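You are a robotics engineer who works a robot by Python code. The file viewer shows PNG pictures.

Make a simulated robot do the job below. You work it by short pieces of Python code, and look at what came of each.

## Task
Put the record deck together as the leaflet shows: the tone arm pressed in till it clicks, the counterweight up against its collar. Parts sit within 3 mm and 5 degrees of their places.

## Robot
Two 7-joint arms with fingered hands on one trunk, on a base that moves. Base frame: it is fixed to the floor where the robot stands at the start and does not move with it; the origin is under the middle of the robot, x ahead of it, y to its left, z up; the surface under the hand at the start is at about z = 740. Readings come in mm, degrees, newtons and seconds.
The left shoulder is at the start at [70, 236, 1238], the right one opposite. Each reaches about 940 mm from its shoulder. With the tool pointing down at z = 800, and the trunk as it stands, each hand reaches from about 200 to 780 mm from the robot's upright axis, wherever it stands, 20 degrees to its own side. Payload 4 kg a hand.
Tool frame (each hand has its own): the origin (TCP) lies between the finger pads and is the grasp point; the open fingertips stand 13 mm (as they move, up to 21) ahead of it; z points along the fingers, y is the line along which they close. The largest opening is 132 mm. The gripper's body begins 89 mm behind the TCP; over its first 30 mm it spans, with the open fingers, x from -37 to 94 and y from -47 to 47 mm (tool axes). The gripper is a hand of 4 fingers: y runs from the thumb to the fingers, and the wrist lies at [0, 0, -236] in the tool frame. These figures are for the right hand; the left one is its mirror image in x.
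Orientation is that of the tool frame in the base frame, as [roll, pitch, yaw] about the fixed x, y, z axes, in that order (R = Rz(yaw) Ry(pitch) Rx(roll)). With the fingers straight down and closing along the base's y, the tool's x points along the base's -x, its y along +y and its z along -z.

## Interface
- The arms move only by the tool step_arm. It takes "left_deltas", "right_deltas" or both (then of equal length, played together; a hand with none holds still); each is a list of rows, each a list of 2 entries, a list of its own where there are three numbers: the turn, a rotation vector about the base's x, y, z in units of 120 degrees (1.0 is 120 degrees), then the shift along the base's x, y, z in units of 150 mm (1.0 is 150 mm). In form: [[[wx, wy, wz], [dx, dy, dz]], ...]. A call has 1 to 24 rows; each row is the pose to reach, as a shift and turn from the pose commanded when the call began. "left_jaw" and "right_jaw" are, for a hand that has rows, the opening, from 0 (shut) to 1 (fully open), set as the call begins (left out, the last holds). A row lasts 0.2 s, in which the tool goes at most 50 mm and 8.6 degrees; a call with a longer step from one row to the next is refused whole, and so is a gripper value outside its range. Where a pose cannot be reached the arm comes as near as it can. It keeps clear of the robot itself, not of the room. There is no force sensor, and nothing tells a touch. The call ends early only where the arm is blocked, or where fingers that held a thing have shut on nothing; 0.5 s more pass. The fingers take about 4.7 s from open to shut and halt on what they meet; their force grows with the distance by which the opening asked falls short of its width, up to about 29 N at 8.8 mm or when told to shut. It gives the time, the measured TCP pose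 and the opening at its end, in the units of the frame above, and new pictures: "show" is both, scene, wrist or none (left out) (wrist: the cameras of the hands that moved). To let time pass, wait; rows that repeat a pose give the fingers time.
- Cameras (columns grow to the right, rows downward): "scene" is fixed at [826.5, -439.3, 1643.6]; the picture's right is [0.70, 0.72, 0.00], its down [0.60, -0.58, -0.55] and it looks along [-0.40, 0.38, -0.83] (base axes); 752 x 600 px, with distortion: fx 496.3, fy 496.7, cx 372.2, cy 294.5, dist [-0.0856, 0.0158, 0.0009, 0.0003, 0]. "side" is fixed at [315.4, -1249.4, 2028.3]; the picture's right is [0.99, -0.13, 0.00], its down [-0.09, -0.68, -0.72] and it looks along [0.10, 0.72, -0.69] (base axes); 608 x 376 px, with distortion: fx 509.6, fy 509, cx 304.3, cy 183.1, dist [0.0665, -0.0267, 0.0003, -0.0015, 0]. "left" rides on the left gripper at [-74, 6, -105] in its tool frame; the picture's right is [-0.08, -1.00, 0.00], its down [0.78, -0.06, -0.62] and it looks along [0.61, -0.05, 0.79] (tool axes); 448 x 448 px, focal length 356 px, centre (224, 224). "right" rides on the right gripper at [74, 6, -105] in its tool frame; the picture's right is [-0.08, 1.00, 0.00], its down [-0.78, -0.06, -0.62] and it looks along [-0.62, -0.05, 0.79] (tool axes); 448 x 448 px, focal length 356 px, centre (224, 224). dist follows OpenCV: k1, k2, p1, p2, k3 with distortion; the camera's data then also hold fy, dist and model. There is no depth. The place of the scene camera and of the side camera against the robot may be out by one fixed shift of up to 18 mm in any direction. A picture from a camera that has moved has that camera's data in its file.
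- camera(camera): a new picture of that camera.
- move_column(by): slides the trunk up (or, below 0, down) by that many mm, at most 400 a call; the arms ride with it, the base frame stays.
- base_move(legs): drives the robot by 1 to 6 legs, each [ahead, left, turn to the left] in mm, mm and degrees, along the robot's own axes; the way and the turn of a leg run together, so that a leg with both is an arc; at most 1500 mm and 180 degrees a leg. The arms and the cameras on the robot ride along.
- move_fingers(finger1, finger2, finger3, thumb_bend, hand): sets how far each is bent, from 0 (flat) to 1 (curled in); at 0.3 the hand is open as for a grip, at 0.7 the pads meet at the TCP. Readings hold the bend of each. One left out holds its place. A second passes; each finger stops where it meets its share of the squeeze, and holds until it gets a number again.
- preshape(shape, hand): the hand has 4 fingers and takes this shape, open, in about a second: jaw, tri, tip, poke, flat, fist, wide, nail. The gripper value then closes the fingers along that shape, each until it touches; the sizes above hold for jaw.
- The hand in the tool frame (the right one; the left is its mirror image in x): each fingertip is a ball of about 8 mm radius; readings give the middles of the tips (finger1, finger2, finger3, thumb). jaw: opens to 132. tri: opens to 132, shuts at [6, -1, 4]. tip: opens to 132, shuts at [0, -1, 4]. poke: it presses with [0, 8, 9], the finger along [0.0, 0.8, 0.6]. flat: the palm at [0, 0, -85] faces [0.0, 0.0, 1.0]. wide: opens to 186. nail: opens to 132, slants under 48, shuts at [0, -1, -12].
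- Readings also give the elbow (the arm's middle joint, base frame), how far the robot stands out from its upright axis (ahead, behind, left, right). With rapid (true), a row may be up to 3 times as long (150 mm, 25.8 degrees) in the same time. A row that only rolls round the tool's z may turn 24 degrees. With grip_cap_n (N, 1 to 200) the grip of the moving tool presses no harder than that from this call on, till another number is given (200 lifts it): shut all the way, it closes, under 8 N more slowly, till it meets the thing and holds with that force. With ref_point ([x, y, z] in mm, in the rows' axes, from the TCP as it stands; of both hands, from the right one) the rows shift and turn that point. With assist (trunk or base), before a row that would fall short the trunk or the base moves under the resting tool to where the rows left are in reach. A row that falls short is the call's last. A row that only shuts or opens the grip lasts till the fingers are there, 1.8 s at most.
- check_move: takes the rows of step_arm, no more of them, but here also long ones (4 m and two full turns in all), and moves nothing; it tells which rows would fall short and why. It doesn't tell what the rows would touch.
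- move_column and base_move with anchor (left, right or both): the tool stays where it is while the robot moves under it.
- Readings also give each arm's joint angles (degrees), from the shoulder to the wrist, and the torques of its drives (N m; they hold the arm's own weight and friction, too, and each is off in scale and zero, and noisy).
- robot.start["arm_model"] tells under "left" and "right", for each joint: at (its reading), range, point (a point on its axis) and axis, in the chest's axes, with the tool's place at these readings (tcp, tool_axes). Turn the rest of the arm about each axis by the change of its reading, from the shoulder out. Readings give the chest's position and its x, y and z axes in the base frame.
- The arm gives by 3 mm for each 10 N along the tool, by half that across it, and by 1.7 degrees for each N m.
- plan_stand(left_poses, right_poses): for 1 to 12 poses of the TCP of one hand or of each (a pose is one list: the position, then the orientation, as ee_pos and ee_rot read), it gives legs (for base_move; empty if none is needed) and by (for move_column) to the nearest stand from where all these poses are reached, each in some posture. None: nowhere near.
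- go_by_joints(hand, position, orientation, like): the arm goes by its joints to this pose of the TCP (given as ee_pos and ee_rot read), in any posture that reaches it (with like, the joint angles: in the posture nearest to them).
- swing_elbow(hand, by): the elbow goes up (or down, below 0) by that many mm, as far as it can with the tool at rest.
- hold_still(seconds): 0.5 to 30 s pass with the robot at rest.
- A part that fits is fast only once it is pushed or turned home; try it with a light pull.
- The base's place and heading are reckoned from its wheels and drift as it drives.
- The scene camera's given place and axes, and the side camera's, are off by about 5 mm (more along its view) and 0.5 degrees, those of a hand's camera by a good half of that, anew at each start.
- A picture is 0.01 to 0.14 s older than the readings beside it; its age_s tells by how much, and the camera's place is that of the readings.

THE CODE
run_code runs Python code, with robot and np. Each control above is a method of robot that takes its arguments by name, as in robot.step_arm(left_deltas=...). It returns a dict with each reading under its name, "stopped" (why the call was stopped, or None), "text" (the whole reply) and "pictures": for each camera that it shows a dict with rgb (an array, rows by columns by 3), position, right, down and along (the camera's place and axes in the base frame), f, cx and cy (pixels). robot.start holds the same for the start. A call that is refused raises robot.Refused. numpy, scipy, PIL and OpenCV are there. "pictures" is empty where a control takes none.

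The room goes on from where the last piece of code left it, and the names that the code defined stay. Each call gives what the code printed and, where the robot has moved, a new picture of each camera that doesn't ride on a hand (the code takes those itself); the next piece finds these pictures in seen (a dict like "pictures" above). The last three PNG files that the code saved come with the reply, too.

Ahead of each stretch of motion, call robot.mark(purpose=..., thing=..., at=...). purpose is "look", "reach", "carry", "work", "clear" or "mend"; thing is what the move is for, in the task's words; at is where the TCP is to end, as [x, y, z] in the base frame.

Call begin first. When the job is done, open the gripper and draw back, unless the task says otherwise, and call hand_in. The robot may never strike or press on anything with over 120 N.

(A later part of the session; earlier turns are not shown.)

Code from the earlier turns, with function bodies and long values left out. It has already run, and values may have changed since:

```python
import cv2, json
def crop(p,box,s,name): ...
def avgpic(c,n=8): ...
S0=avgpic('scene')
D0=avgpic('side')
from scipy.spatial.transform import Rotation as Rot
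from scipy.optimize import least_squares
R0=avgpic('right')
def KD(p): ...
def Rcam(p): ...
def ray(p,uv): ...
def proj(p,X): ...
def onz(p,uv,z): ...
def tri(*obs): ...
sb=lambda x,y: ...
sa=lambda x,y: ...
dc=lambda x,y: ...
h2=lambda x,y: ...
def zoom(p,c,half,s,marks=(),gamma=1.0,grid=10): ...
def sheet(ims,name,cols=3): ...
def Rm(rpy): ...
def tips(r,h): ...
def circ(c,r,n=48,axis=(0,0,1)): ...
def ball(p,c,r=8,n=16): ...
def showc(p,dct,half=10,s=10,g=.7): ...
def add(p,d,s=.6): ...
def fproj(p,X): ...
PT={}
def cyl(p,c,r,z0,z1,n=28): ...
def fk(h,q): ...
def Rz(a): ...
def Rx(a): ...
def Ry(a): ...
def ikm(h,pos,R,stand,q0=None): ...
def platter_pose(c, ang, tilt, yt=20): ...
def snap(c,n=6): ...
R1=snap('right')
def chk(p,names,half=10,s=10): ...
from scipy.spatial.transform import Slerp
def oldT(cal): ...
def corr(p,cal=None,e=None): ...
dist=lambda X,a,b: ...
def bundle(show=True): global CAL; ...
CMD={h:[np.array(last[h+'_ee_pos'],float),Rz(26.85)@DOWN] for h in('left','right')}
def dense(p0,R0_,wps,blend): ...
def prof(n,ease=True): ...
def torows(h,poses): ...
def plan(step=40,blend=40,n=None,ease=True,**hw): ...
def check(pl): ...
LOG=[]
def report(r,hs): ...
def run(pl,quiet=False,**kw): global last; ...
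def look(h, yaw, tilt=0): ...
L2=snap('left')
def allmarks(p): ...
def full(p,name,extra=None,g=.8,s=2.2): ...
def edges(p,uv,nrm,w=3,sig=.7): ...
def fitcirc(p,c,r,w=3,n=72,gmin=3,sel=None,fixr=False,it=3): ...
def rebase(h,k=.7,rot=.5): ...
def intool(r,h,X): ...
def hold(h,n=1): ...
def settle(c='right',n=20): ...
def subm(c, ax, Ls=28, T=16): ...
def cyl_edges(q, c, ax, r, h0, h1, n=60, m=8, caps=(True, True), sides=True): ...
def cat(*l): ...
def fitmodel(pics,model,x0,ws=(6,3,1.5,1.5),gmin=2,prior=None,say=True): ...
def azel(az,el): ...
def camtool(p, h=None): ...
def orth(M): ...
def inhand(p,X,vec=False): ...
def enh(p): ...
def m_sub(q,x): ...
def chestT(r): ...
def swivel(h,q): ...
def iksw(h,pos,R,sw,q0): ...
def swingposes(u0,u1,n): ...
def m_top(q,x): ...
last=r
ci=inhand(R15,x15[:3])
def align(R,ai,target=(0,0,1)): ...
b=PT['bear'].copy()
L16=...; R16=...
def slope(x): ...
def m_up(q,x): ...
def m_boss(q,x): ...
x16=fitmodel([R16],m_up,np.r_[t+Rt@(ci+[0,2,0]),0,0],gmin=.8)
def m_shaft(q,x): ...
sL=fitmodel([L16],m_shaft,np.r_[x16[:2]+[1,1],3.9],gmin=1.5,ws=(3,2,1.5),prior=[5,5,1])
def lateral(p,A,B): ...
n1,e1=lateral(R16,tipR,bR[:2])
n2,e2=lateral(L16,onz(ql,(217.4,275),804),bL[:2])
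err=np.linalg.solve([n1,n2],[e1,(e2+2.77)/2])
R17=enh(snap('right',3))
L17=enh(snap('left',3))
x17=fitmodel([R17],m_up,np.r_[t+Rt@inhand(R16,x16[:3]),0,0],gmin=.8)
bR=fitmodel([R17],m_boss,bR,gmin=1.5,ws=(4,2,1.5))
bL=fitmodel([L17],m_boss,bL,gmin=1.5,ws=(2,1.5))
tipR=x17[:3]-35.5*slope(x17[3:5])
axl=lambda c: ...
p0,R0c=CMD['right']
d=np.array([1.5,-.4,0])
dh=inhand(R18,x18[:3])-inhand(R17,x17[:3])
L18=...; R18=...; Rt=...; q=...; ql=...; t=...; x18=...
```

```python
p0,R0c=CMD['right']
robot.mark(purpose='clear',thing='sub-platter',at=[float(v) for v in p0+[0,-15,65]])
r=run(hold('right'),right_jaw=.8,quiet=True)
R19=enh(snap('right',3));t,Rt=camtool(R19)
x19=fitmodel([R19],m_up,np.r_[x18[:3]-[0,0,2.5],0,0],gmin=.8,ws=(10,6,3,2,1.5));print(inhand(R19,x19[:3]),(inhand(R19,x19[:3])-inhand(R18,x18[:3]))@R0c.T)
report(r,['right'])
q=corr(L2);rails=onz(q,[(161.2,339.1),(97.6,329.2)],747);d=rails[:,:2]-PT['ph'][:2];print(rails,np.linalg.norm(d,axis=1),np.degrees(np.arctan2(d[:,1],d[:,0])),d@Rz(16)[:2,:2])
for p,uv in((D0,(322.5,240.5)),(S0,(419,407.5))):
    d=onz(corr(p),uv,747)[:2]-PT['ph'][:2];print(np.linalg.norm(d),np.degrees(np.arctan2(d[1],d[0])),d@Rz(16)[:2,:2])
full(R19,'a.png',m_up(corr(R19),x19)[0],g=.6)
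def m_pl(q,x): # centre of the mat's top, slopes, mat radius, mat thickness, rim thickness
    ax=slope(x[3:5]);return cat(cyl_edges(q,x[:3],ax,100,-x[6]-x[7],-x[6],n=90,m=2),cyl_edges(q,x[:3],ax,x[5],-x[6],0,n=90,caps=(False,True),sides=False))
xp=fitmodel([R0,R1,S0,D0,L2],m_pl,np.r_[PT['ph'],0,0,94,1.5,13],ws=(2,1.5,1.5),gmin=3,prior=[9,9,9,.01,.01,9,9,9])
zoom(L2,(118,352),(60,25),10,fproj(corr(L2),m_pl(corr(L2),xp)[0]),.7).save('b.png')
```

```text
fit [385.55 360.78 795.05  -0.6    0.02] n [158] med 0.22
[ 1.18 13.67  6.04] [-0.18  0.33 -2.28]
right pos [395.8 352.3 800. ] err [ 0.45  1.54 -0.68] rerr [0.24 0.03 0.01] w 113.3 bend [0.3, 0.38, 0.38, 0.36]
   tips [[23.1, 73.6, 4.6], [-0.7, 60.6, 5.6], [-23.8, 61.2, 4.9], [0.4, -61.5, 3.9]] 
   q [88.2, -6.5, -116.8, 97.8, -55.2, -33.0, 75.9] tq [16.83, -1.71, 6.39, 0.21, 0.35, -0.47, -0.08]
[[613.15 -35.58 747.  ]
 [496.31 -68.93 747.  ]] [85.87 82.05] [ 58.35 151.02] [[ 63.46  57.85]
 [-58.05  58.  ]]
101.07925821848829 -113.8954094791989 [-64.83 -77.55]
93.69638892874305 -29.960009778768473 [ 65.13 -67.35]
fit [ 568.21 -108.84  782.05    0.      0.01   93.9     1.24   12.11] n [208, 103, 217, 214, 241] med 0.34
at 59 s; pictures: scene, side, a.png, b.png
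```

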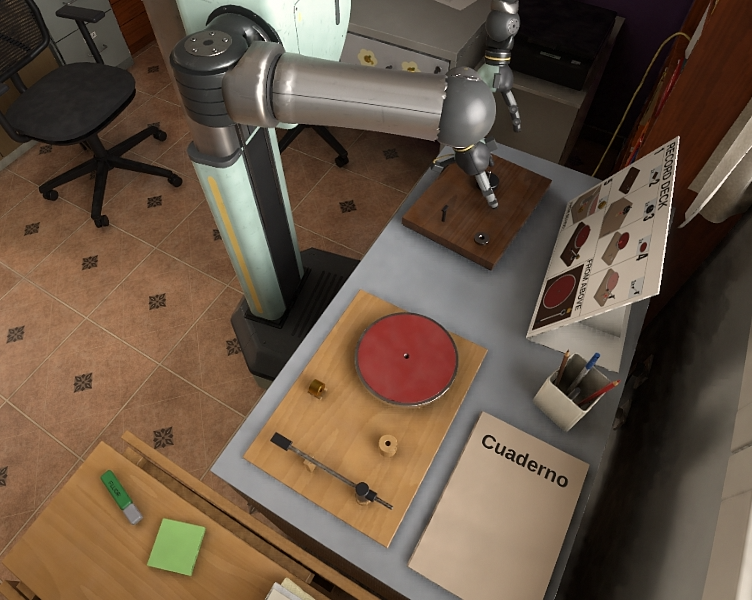

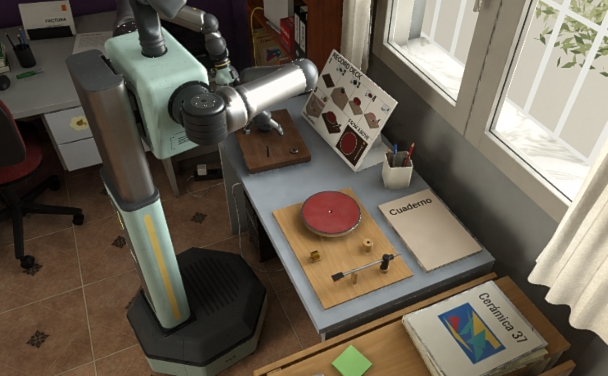

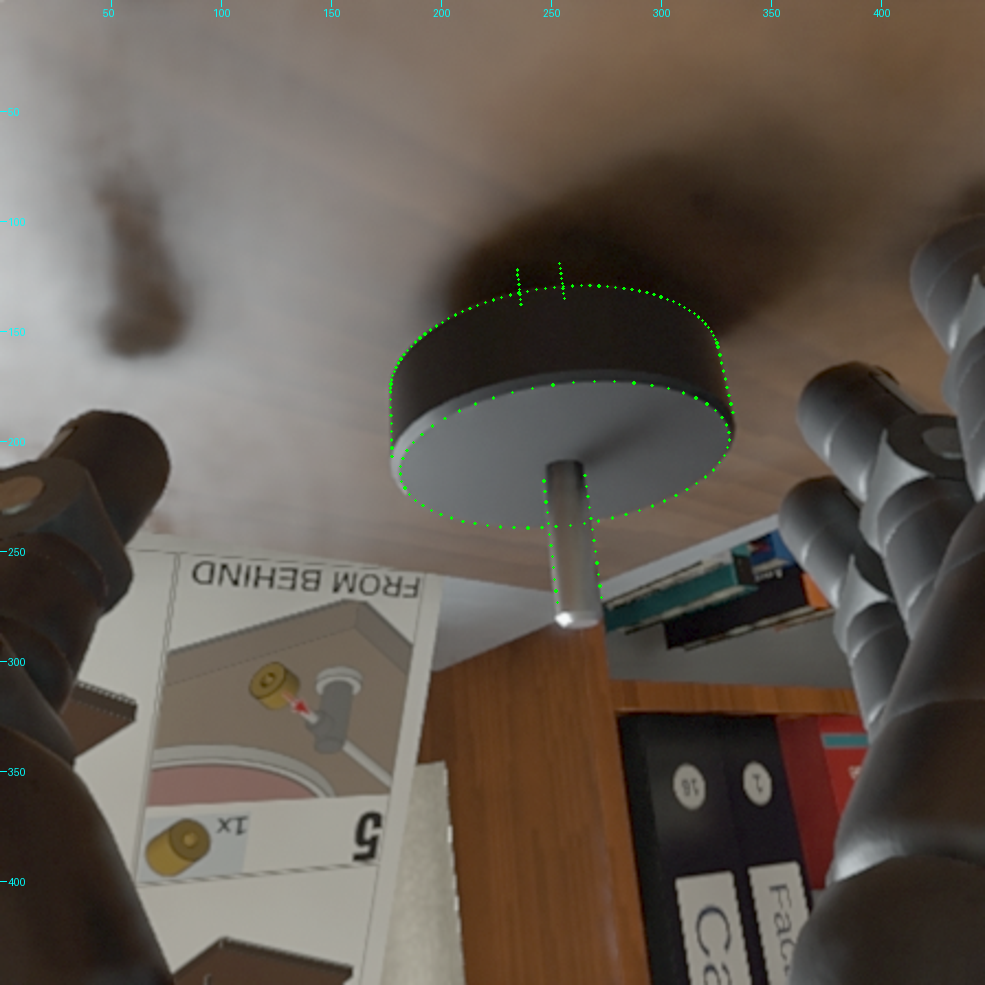

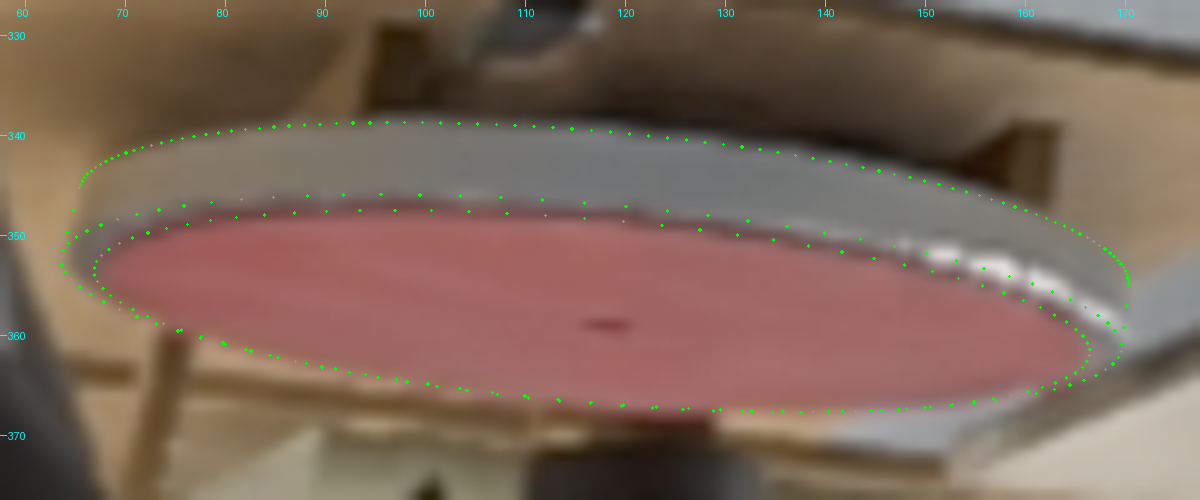

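```python
def rimpose(h,c,ang,gap,tilt=20,w=85):
    # c: platter centre at the height of the fingertip middles; gap>0 outside, <0 squeeze
    sg=1 if h=='right' else -1
    f3=np.array([-23*sg,w/2+8,5.]);th=np.array([0,-w/2-10,3.4])
    o=azel(ang,0);tg=azel(ang+180+90*sg,0);t=np.radians(tilt)
    ct=f3-th;Lc=np.linalg.norm(ct);ct/=Lc;zt=np.array([0,0,1.])-ct[2]*ct;zt/=np.linalg.norm(zt)
    zw=-o*np.sin(t)-np.array([0,0,1.])*np.cos(t)
    R=np.c_[tg,zw,np.cross(tg,zw)]@np.c_[ct,zt,np.cross(ct,zt)].T
    r1,r2=108,109;s=(r1**2-r2**2+Lc**2)/(2*Lc);d=np.sqrt(r1**2-s**2)
    return np.array(c)+o*(d+gap)+tg*s-R@f3,R
rebase('right',.6,0)
CMD['left'][0]=np.mean([l[1]['left_ee_pos'] for l in LOG[-8:]],0);print(np.std([l[1]['left_ee_pos'] for l in LOG[-8:]],0),CMD['left'][0])
pc=np.array([568.2,-108.8,767.5]);A0=112
pr,Rr_=rimpose('right',pc,A0+180,12);plf,Rl_=rimpose('left',pc,A0,12)
p0,R0c=CMD['right'];l0,RL0=CMD['left']
mid=lambda A,B,u:Slerp([0,1],Rot.from_matrix([A,B]))(u).as_matrix()
pl=plan(step=44,blend=40,right=[(p0+[0,-15,85],R0c),(pr+[0,0,95],Rr_),(pr+[0,0,30],Rr_)],left=[(l0+[10,-15,55],RL0),(plf+[-10,20,105],Rl_),(plf+[0,0,30],Rl_)])
c=check(pl)
print([int(np.linalg.norm(a[0]-b_[0])) for a,b_ in zip(pl['left'],pl['right'])])
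if 'every row is in reach' in c['text']:
    robot.mark(purpose='reach',thing='platter',at=[float(v) for v in rimpose('right',pc,A0+180,-3)[0]])
    r=run(pl,right_jaw=85/132+.008,left_jaw=85/132+.008);print(r['right_elbow'],r['left_elbow'])
    R20=snap('right',4);L20=snap('left',4);S20=snap('scene',6);D20=snap('side',6)
    for p,n_ in((R20,'a.png'),(L20,'b.png')): full(p,n_,np.vstack([m_pl(corr(p),xp)[0]]+[v for v in PT.values() if (v-p['position'])@p['along']>20]))
```

```text
[0.08 0.11 0.03] [282.71 481.81 839.11]
21 rows; every row is in reach
left fingertips at the last pose, as now bent (base frame): [[452.0, 9.0, 782.0], [455.0, -12.0, 790.0], [458.0, -34.0, 797.0], [602.0, 14.0, 800.0]]
right fingertips at the last pose, as now bent (base frame): [[571.0, -272.0, 780.0], [564.0, -251.0, 789.0], [551.0, -234.0, 797.0], [666.0, -183.0, 798.0]]
[175, 171, 162, 156, 158, 163, 169, 175, 181, 187, 193, 199, 206, 212, 219, 225, 237, 245, 244, 240, 237]
t 65.3 chest [51.7, 10.0, 1238.9]
right pos [ 615.6 -218.2  797.4] err [ 0.4  -0.07 -0.11] rerr [0.18 0.12 0.12] w 86.1 bend [0.44, 0.44, 0.44, 0.44]
   tips [[23.5, 51.8, 5.8], [0.5, 51.5, 5.2], [-23.3, 51.3, 4.7], [-0.1, -52.5, 3.6]] 
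   q [95.4, 82.5, -122.6, 96.4, -57.4, 17.2, -84.0] tq [10.27, -2.89, 6.7, 0.23, 0.21, 0.29, 0.05]
left pos [526.8   0.8 799. ] err [ 0.74 -1.69  1.49] rerr [-0.31 -0.05 -0.02] w 85.6 bend [0.44, 0.44, 0.44, 0.45]
   tips [[-22.5, 51.3, 6.0], [-0.2, 51.9, 5.7], [23.0, 50.6, 6.0], [0.0, -53.1, 4.0]] 
   q [85.8, -10.2, -112.6, 79.9, -47.5, 1.8, -16.4] tq [20.41, -1.51, 12.56, 0.32, 0.89, 0.19, -0.06]
[434.7, -438.8, 1230.8] [342.2, 325.6, 1200.9]
at 65 s; pictures: scene, side, a.png, b.png
```

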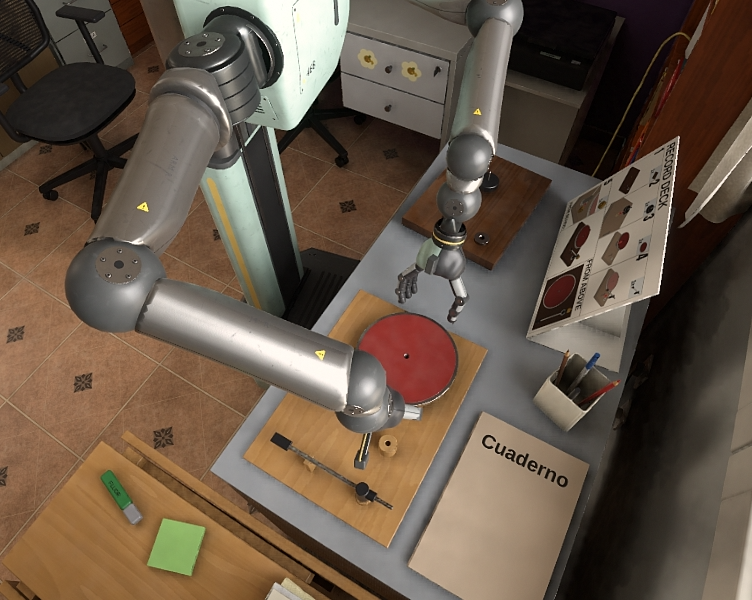

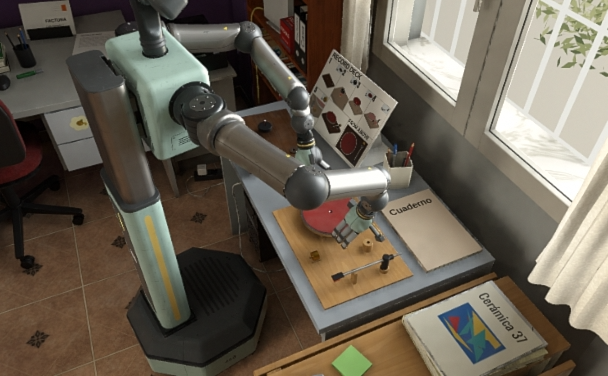

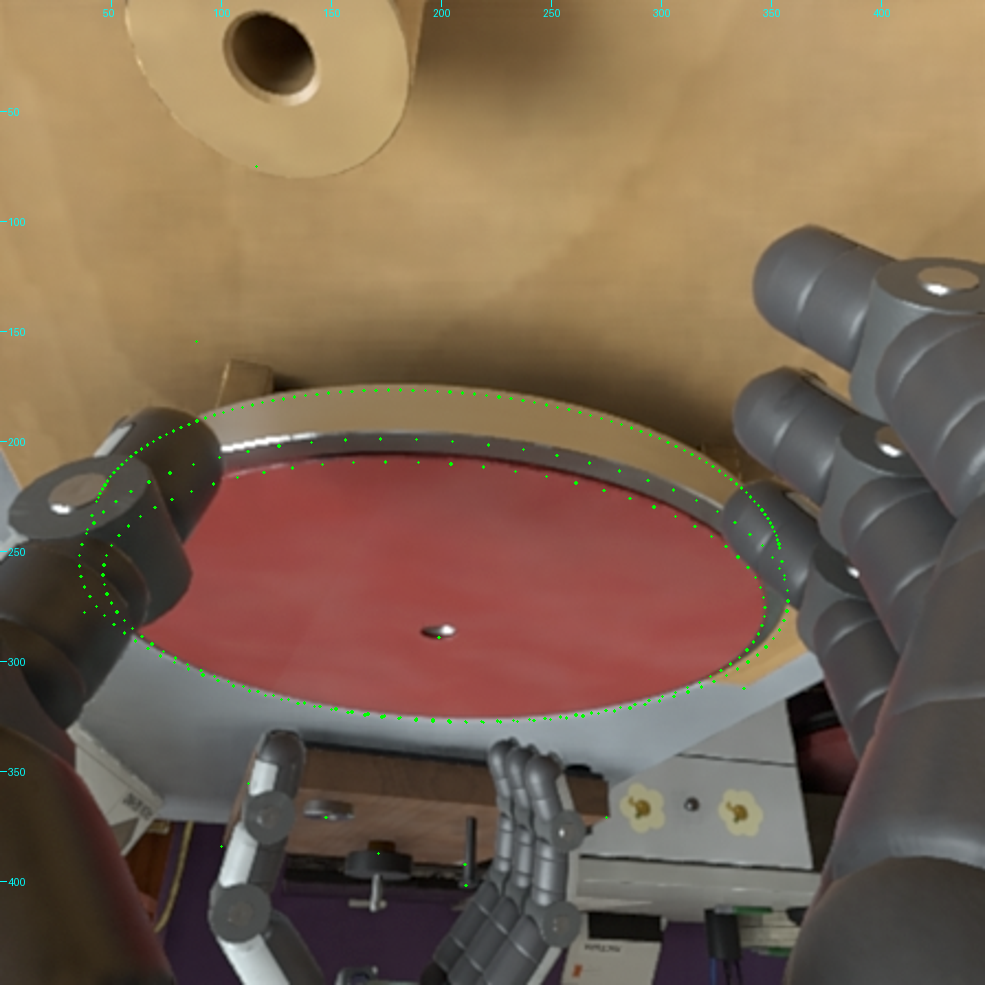

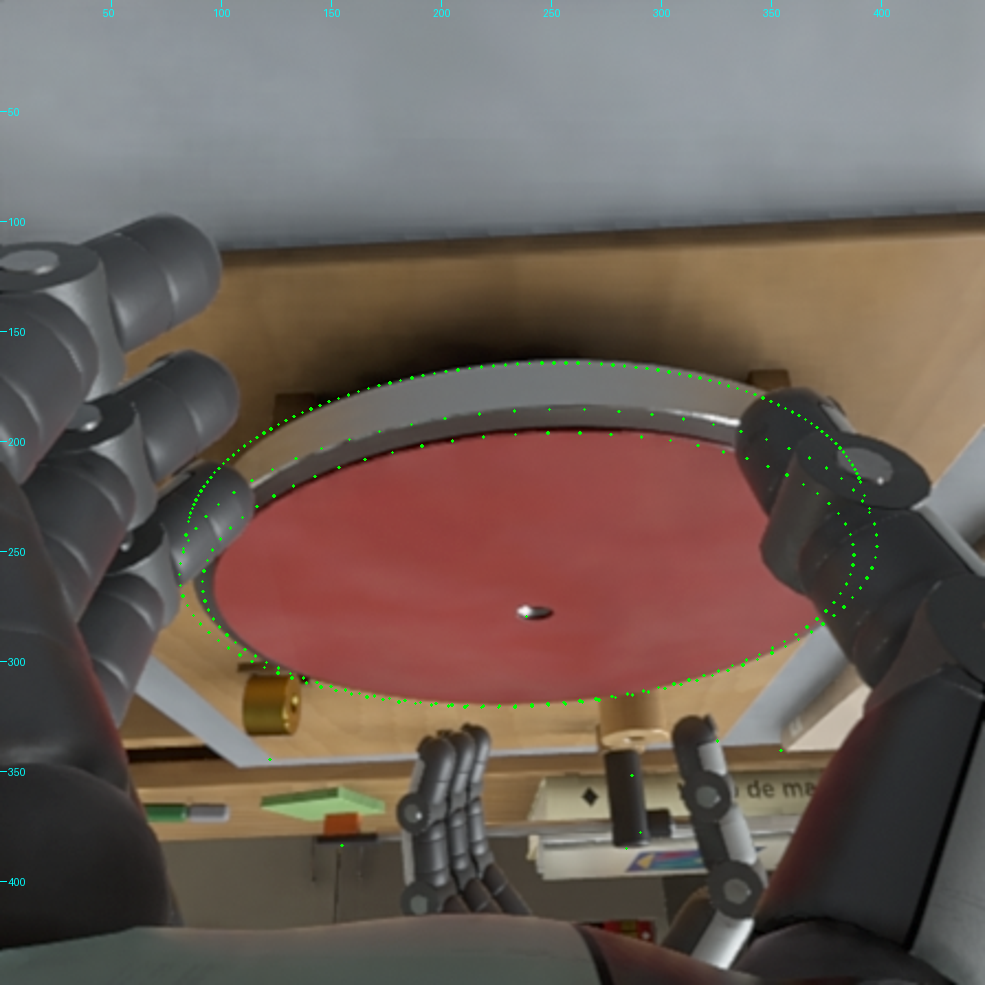

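```python
def fingermask(p,side_polys):
    m=np.zeros(p['rgb'].shape[:2],np.uint8)
    for poly in side_polys: cv2.fillPoly(m,[np.int32(poly)],1)
    p['mask']=m;return p
MK={'right':[[(0,178),(85,178),(106,205),(92,250),(92,275),(60,295),(45,335),(85,447),(0,447)],[(447,95),(340,95),(325,180),(322,245),(355,280),(385,345),(355,447),(447,447)]],
    'left':[[(0,90),(105,90),(121,235),(90,268),(60,330),(80,447),(0,447)],[(447,170),(345,170),(327,195),(340,262),(385,320),(335,447),(447,447)]]}
_edges0=edges
def edges(p,uv,nrm,w=3,sig=.7):
    E,g=_edges0(p,uv,nrm,w,sig)
    if 'mask' in p:
        H,W=p['mask'].shape;g=g*(1-p['mask'][np.clip(uv[:,1],0,H-1).astype(int),np.clip(uv[:,0],0,W-1).astype(int)])
    return E,g
def m_pl(q,x):
    ax=slope(x[3:5]);return cat(cyl_edges(q,x[:3],ax,100,-x[6]-x[7],-x[6],n=90,m=2),cyl_edges(q,x[:3],ax,x[5],-x[6],0,n=90,caps=(False,True),sides=False))
def plstate(p,x0,r,prior=[99]*5+[.01]*3,ws=(6,3,2,1.5)):
    h=p['cam'];fingermask(p,MK[h]);x=fitmodel([p],m_pl,x0,ws=ws,gmin=2.5,prior=prior)
    c=inhand(p,x[:3]);a=inhand(p,slope(x[3:5]),True);T=np.array(r[h+'_fingertips'])[2:]-c
    hh=T@a;rad=np.linalg.norm(T-np.outer(hh,a),axis=1)
    print('  ',h,'in hand',c,np.round(a,3),'tips: height',hh,'radius',rad,'hole uv',fproj(corr(p),x[:3])[0]);return x,c,a
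xr,cr,ar=plstate(R20,xp,last,[99]*3+[.3,.3,1,1,1]);xl,cl,al=plstate(L20,xp,last,[99]*3+[.3,.3,1,1,1])
for h,c_ in(('right',cr),('left',cl)): print(h,np.array(last[h+'_ee_pos'])+Rm(last[h+'_ee_rot'])@c_,CMD[h][0]+CMD[h][1]@c_)
sheet([zoom(p,(224,245),(200,95),3.2,fproj(corr(p),np.vstack([m_pl(corr(p),x_)[0],x_[:3]])),.8,20) for p,x_ in((R20,xr),(L20,xl))],'a.png',1)
sheet([zoom(R20,(180,385),(60,35),10,(),.6,0).rotate(180),zoom(L20,(235,355),(130,55),4.6,(),.7,0).rotate(180)],'b.png',1)
```

```text
fit [ 568.37 -109.14  781.28   -0.16   -0.15   94.23    1.91   11.83] n [169] med 0.07
   right in hand [-104.04  -21.59   56.4 ] [-0.34 -0.06 -0.94] tips: height [16.68 15.82] radius [119.27 119.57] hole uv [199.08 287.  ]
fit [ 571.36 -109.25  781.39    0.01    0.14   94.22    1.98   12.2 ] n [166] med 0.06
   left in hand [103.64 -23.2   57.83] [ 0.34 -0.06 -0.94] tips: height [16.59 17.18] radius [119.83 119.32] hole uv [243.07 278.55]
right [ 568.44 -108.72  781.2 ] [ 568.3  -108.61  780.88]
left [ 570.82 -110.49  781.62] [ 570.09 -108.68  779.5 ]
at 65 s; pictures: a.png, b.png
```

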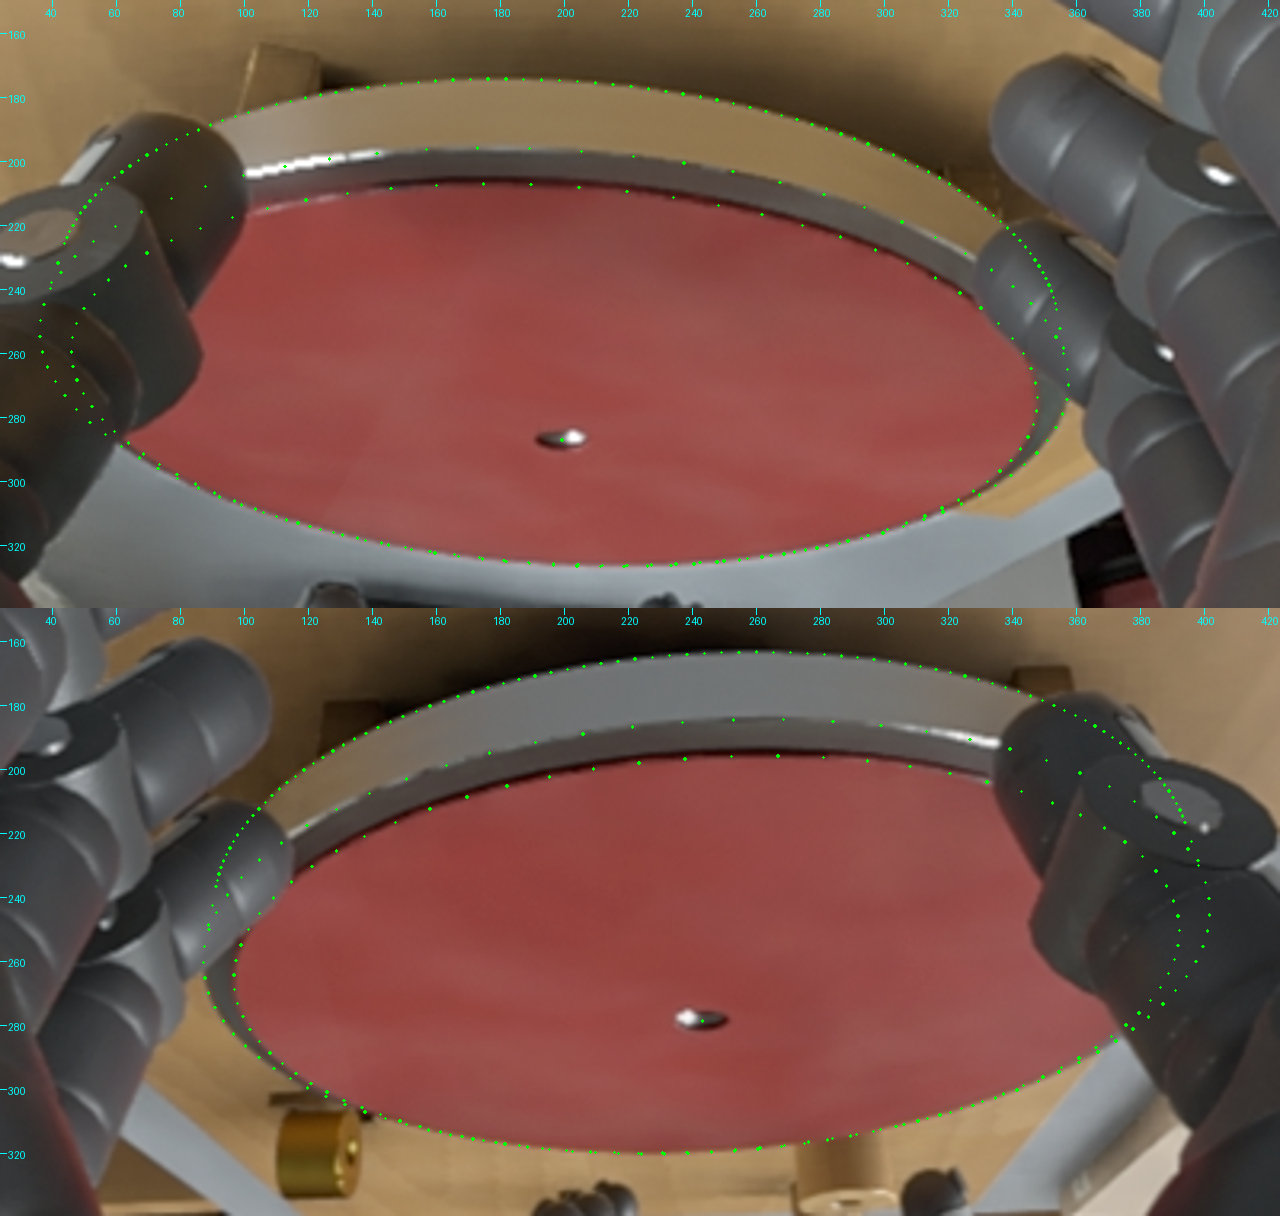

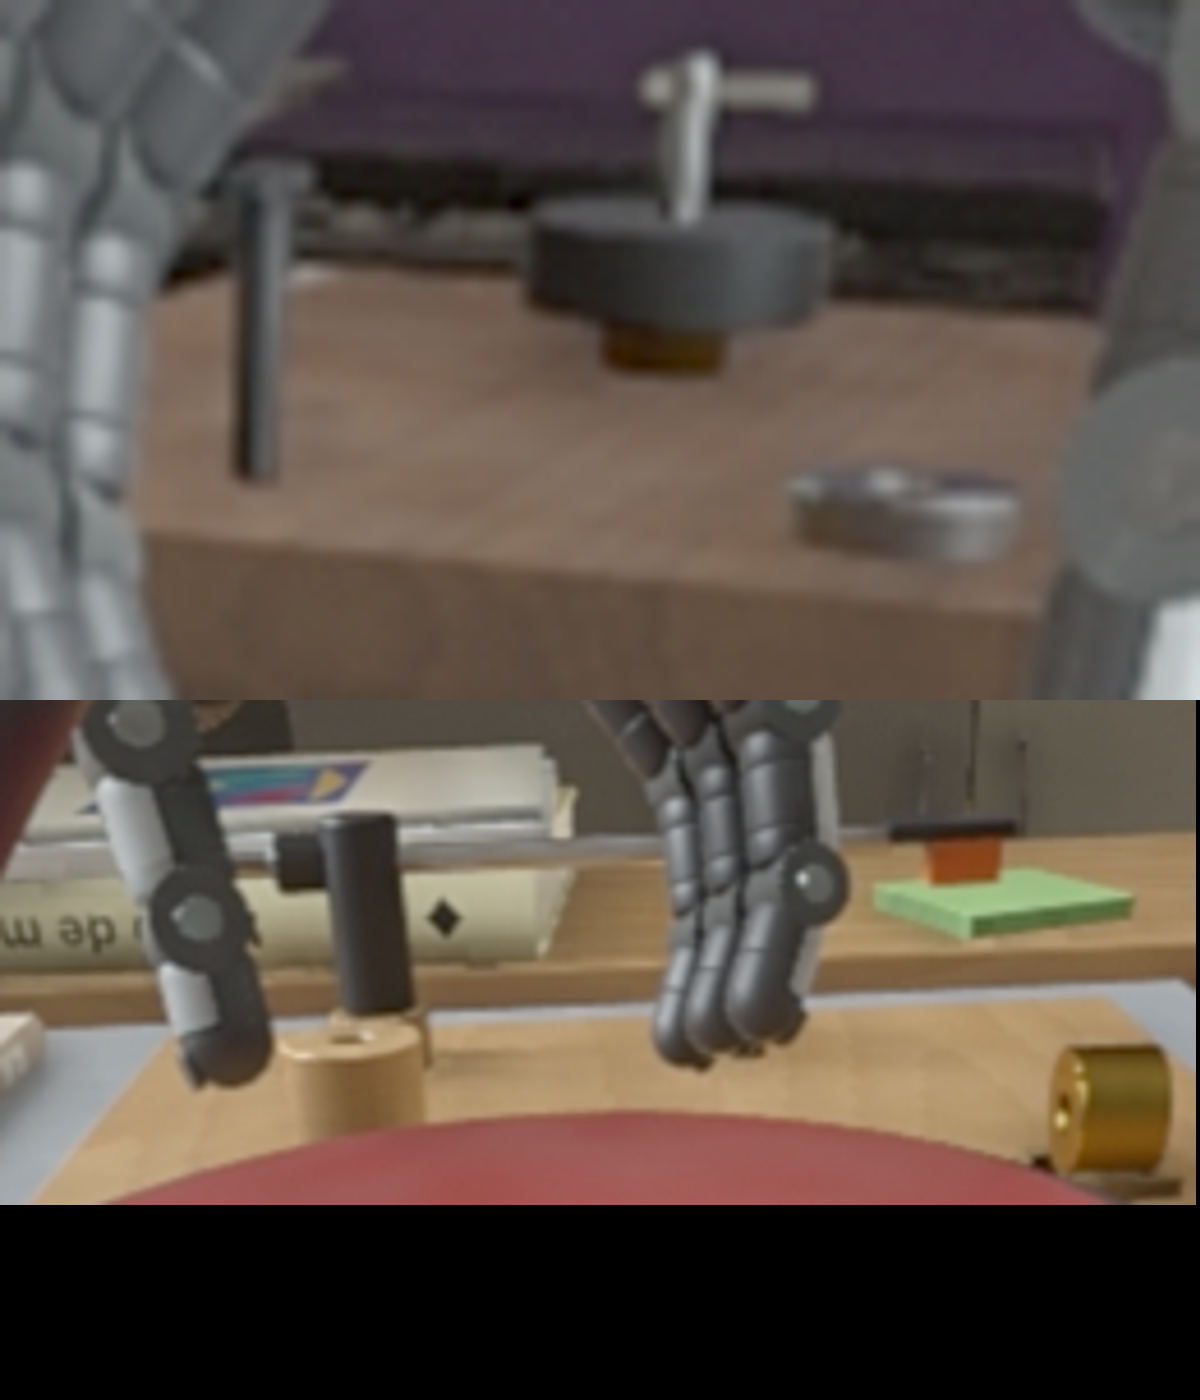

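```python
xp=np.array([568.4,-109,781.3,0,0,94.22,1.95,12.0])
def contact_shift(h,c_,a_,r):
    R=CMD[h][1];T=(np.array(r[h+'_fingertips'])[2:]-c_)@R.T;a=R@a_
    def f(d):
        U=T+d;hh=U@a;rad=np.linalg.norm(U-np.outer(hh,a),axis=1);return np.r_[rad-[108,108.7],hh.mean()+15]
    return least_squares(f,[0,0,-30.]).x
dR=contact_shift('right',cr,ar,last);dL=contact_shift('left',cl,al,last);print(dR,dL)
o=azel(A0,0);pre_r=last
cR_=CMD['right'][0]+dR;cL_=CMD['left'][0]+dL
robot.mark(purpose='reach',thing='platter',at=[float(v) for v in cR_+3.5*o])
pl=plan(step=8,blend=6,right=[(cR_-7*o,Rr_),(cR_+3.5*o,Rr_)],left=[(cL_+7*o,Rl_),(cL_-3.5*o,Rl_)])
r=run(pl)
def force(h,r,r0):
    cp,cR=chestT(r);tcp,_,P_,A_=fk(h,r[h+'_joint angles']);J=np.cross(A_,tcp-P_)/1000
    dt=np.array(r[h+'_joint torques'])-r0[h+'_joint torques'];W=1/np.array([.6,.6,.4,.4,.1,.1,.06])
    return -cR@np.linalg.lstsq(J*W[:,None],dt*W,rcond=None)[0]
print('force on hands',force('right',r,pre_r),force('left',r,pre_r))
R21=snap('right',3);L21=snap('left',3)
xr,cr,ar=plstate(R21,xp,last,ws=(12,6,3,2,1.5));xl,cl,al=plstate(L21,xp+[2,0,0,0,0,0,0,0],last,ws=(12,6,3,2,1.5))
sheet([zoom(p,(224,265),(224,135),2.6,fproj(corr(p),np.vstack([m_pl(corr(p),x_)[0],x_[:3]])),.8,20) for p,x_ in((R21,xr),(L21,xl))],'a.png',1)
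```

```text
[ -4.21  11.67 -31.3 ] [  5.86 -11.21 -31.93]
t 67.4 chest [51.1, 10.7, 1238.8]
right pos [ 611.7 -205.3  771.5] err [ 2.02 -2.08  5.29] rerr [-1.43  0.83  0.55] w 86.6 bend [0.42, 0.44, 0.44, 0.44]
   tips [[23.2, 54.8, 5.0], [0.5, 51.5, 5.2], [-23.3, 51.3, 4.7], [0.2, -52.1, 3.9]] 
   q [91.3, 78.4, -123.1, 95.2, -53.3, 16.0, -81.5] tq [6.06, -3.08, 2.96, 2.29, 1.02, 0.91, -0.05]
left pos [533.8 -10.4 766.3] err [0.57 1.56 0.72] rerr [-0.22  0.05  0.05] w 86.1 bend [0.44, 0.44, 0.43, 0.44]
   tips [[-22.5, 51.3, 6.0], [-0.2, 51.9, 5.7], [23.5, 51.4, 4.7], [0.0, -53.1, 4.0]] 
   q [81.9, -13.9, -115.0, 72.8, -45.7, 2.3, -19.1] tq [19.7, -4.97, 14.09, 0.08, 1.96, 0.21, -0.03]
force on hands [ 2.29 -7.68 14.98] [-1.83  4.11  1.6 ]
fit [ 568.62 -107.97  780.87    0.23   -0.33   94.22    1.95   12.  ] n [144] med 0.11
   right in hand [-102.51  -19.02   25.76] [-0.32 -0.04 -0.95] tips: height [ -7.94 -11.01] radius [107.7  109.55] hole uv [200.42 324.19]
fit [ 570.49 -109.81  781.18    0.3     0.37   94.22    1.95   12.  ] n [155] med 0.10
   left in hand [103.12 -20.21  22.55] [ 0.34 -0.06 -0.94] tips: height [-14.52 -15.22] radius [107.59 108.76] hole uv [240.54 321.29]
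at 67 s; pictures: scene, side, a.png
```

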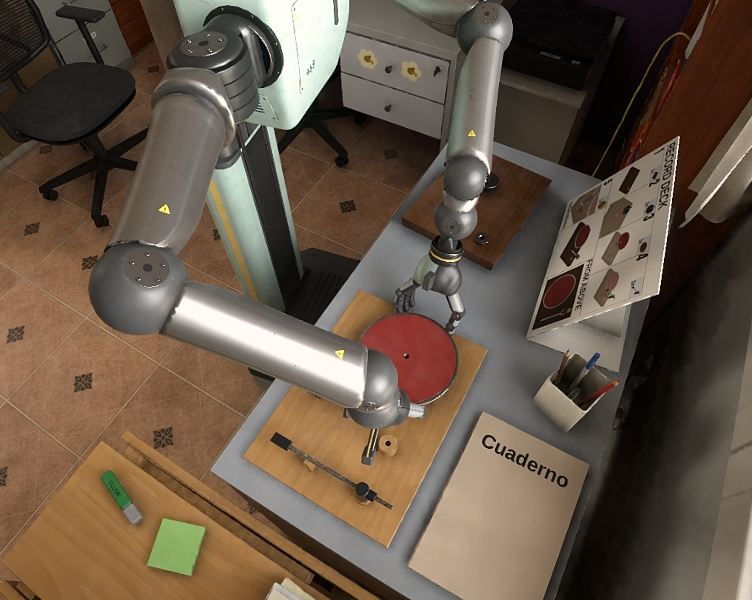

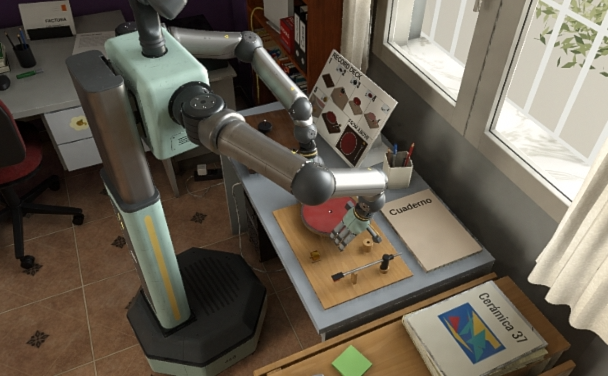

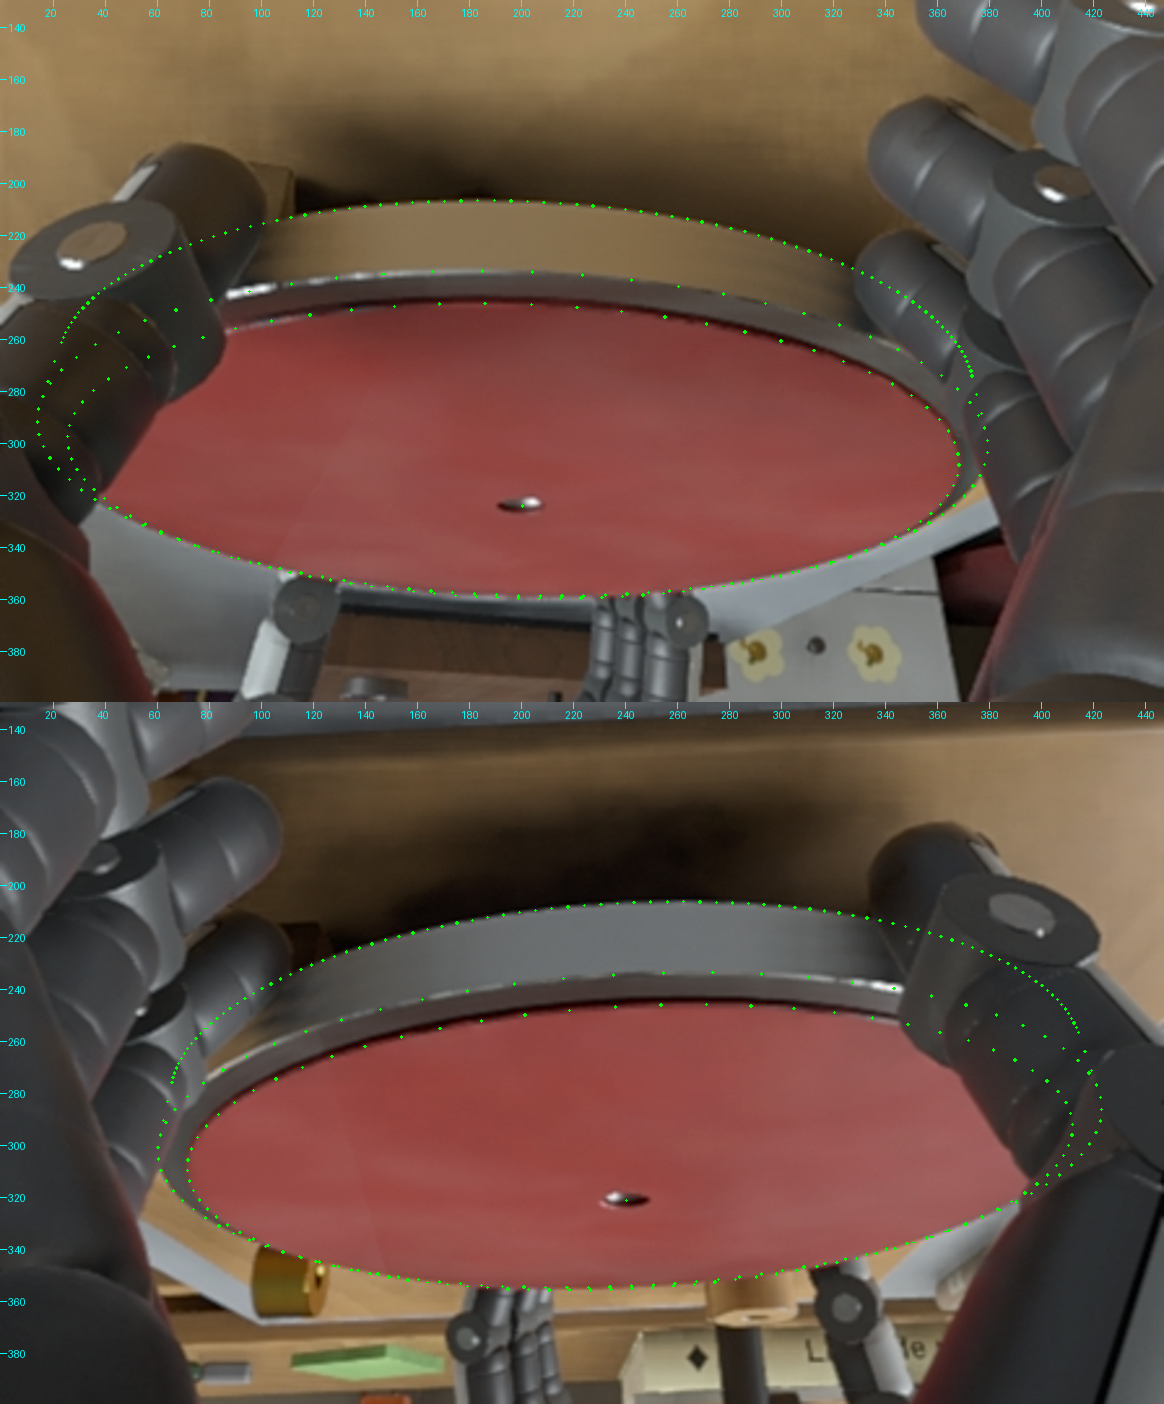

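```python
def retilt(h,p,R,ang,t_new,t_old=20):
    pa,Ra=rimpose(h,pc,ang,0,t_old);pb,Rb=rimpose(h,pc,ang,0,t_new);return p+(pb-pa),Rb
cR2,Rr2=retilt('right',cR_+[0,0,.7],Rr_,A0+180,10);cL2,Rl2=retilt('left',cL_+[0,0,.5],Rl_,A0,15)
pl={'right':[],'left':[]}
for u,g,dz in((.35,0,5),(.7,-2,3),(1,-2,0),(1,1,0),(1,4,0),(1,7,0)):
    p,R_=retilt('right',cR_+[0,0,.7+dz],Rr_,A0+180,20-10*u);pl['right'].append((p+g*o,R_))
    p,R_=retilt('left',cL_+[0,0,.5],Rl_,A0,20-5*u);pl['left'].append((p-max(g,0)*o,R_))
c=check(pl)
if 'every row is in reach' in c['text']:
    robot.mark(purpose='mend',thing='platter',at=[float(v) for v in pl['right'][-1][0]])
    r=run({h:v[:3] for h,v in pl.items()});free_r=r
    r=run({h:v[3:] for h,v in pl.items()})
    print('force on hands',force('right',r,free_r),force('left',r,free_r))
    R21=snap('right',3);L21=snap('left',3)
    xr,cr,ar=plstate(R21,xp,last,ws=(12,6,3,2,1.5));xl,cl,al=plstate(L21,xp+[2,0,0,0,0,0,0,0],last,ws=(12,6,3,2,1.5))
    sheet([zoom(p,(224,285),(224,135),2.6,fproj(corr(p),np.vstack([m_pl(corr(p),x_)[0],x_[:3]])),.8,20) for p,x_ in((R21,xr),(L21,xl))],'a.png',1)
```

```text
6 rows; every row is in reach
left fingertips at the last pose, as now bent (base frame): [[482.0, -4.0, 755.0], [486.0, -26.0, 761.0], [488.0, -48.0, 767.0], [588.0, -8.0, 767.0]]
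right fingertips at the last pose, as now bent (base frame): [[576.0, -249.0, 759.0], [566.0, -228.0, 763.0], [553.0, -210.0, 767.0], [651.0, -170.0, 767.0]]
t 69.2 chest [51.3, 10.6, 1238.6]
right pos [ 611.4 -210.4  769.4] err [-0.27 -2.26  0.37] rerr [ 0.01  0.07 -0.07] w 85.5 bend [0.44, 0.44, 0.44, 0.44]
   tips [[21.3, 51.3, 5.6], [0.5, 51.5, 5.2], [-23.3, 51.3, 4.7], [-0.2, -52.9, 3.6]] 
   q [92.0, 78.3, -122.5, 101.2, -56.2, 4.0, -76.4] tq [11.01, -0.84, 6.17, 0.51, 0.12, 0.21, -0.02]
left pos [532.7  -9.2 767.9] err [ 0.76 -0.45  0.76] rerr [-0.12  0.27 -0.05] w 85.6 bend [0.44, 0.44, 0.44, 0.44]
   tips [[-22.5, 51.3, 6.0], [-0.2, 51.9, 5.7], [22.3, 51.3, 5.0], [-0.1, -53.1, 3.2]] 
   q [83.4, -18.1, -115.5, 69.0, -50.9, 4.8, -17.7] tq [19.35, -2.93, 11.74, -0.06, 0.74, 0.21, -0.04]
t 70.3 chest [51.8, 10.7, 1238.6]
right pos [ 608.8 -203.8  768.2] err [ 0.5  -4.   -0.83] rerr [-0.37 -0.07 -0.86] w 85.9 bend [0.44, 0.44, 0.43, 0.44]
   tips [[21.3, 51.3, 5.6], [0.5, 51.5, 5.2], [-22.4, 51.5, 5.9], [-0.2, -52.9, 3.6]] 
   q [91.8, 78.0, -122.2, 102.2, -56.2, 3.1, -74.7] tq [10.79, -4.91, 6.8, 4.33, 0.87, 2.17, -0.24]
left pos [536.  -12.1 767.6] err [1.44 3.15 0.46] rerr [ 0.19  0.22 -0.22] w 87.4 bend [0.44, 0.44, 0.42, 0.44]
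   tips [[-22.5, 51.3, 6.0], [-0.2, 51.9, 5.7], [22.7, 53.3, 5.0], [-0.2, -53.1, 3.4]] 
   q [83.1, -19.0, -115.7, 67.7, -51.1, 4.9, -18.0] tq [19.02, -6.96, 15.91, 0.42, 3.71, 0.26, -0.04]
force on hands [ 4.74 -7.47 -0.33] [-4.13  8.88 -0.09]
fit [ 568.62 -108.28  781.39    0.02   -0.08   94.22    1.95   12.  ] n [149] med 0.09
   right in hand [-102.77  -19.68    5.31] [-0.17 -0.02 -0.99] tips: height [-15.52 -14.83] radius [106.23 106.8 ] hole uv [197.49 355.84]
fit [ 571.83 -108.35  780.57    0.14   -0.05   94.22    1.95   12.  ] n [146] med 0.11
   left in hand [102.58 -18.71  12.55] [ 0.25 -0.04 -0.97] tips: height [-15.61 -15.44] radius [106.68 107.67] hole uv [238.63 335.08]
at 70 s; pictures: scene, side, a.png
```

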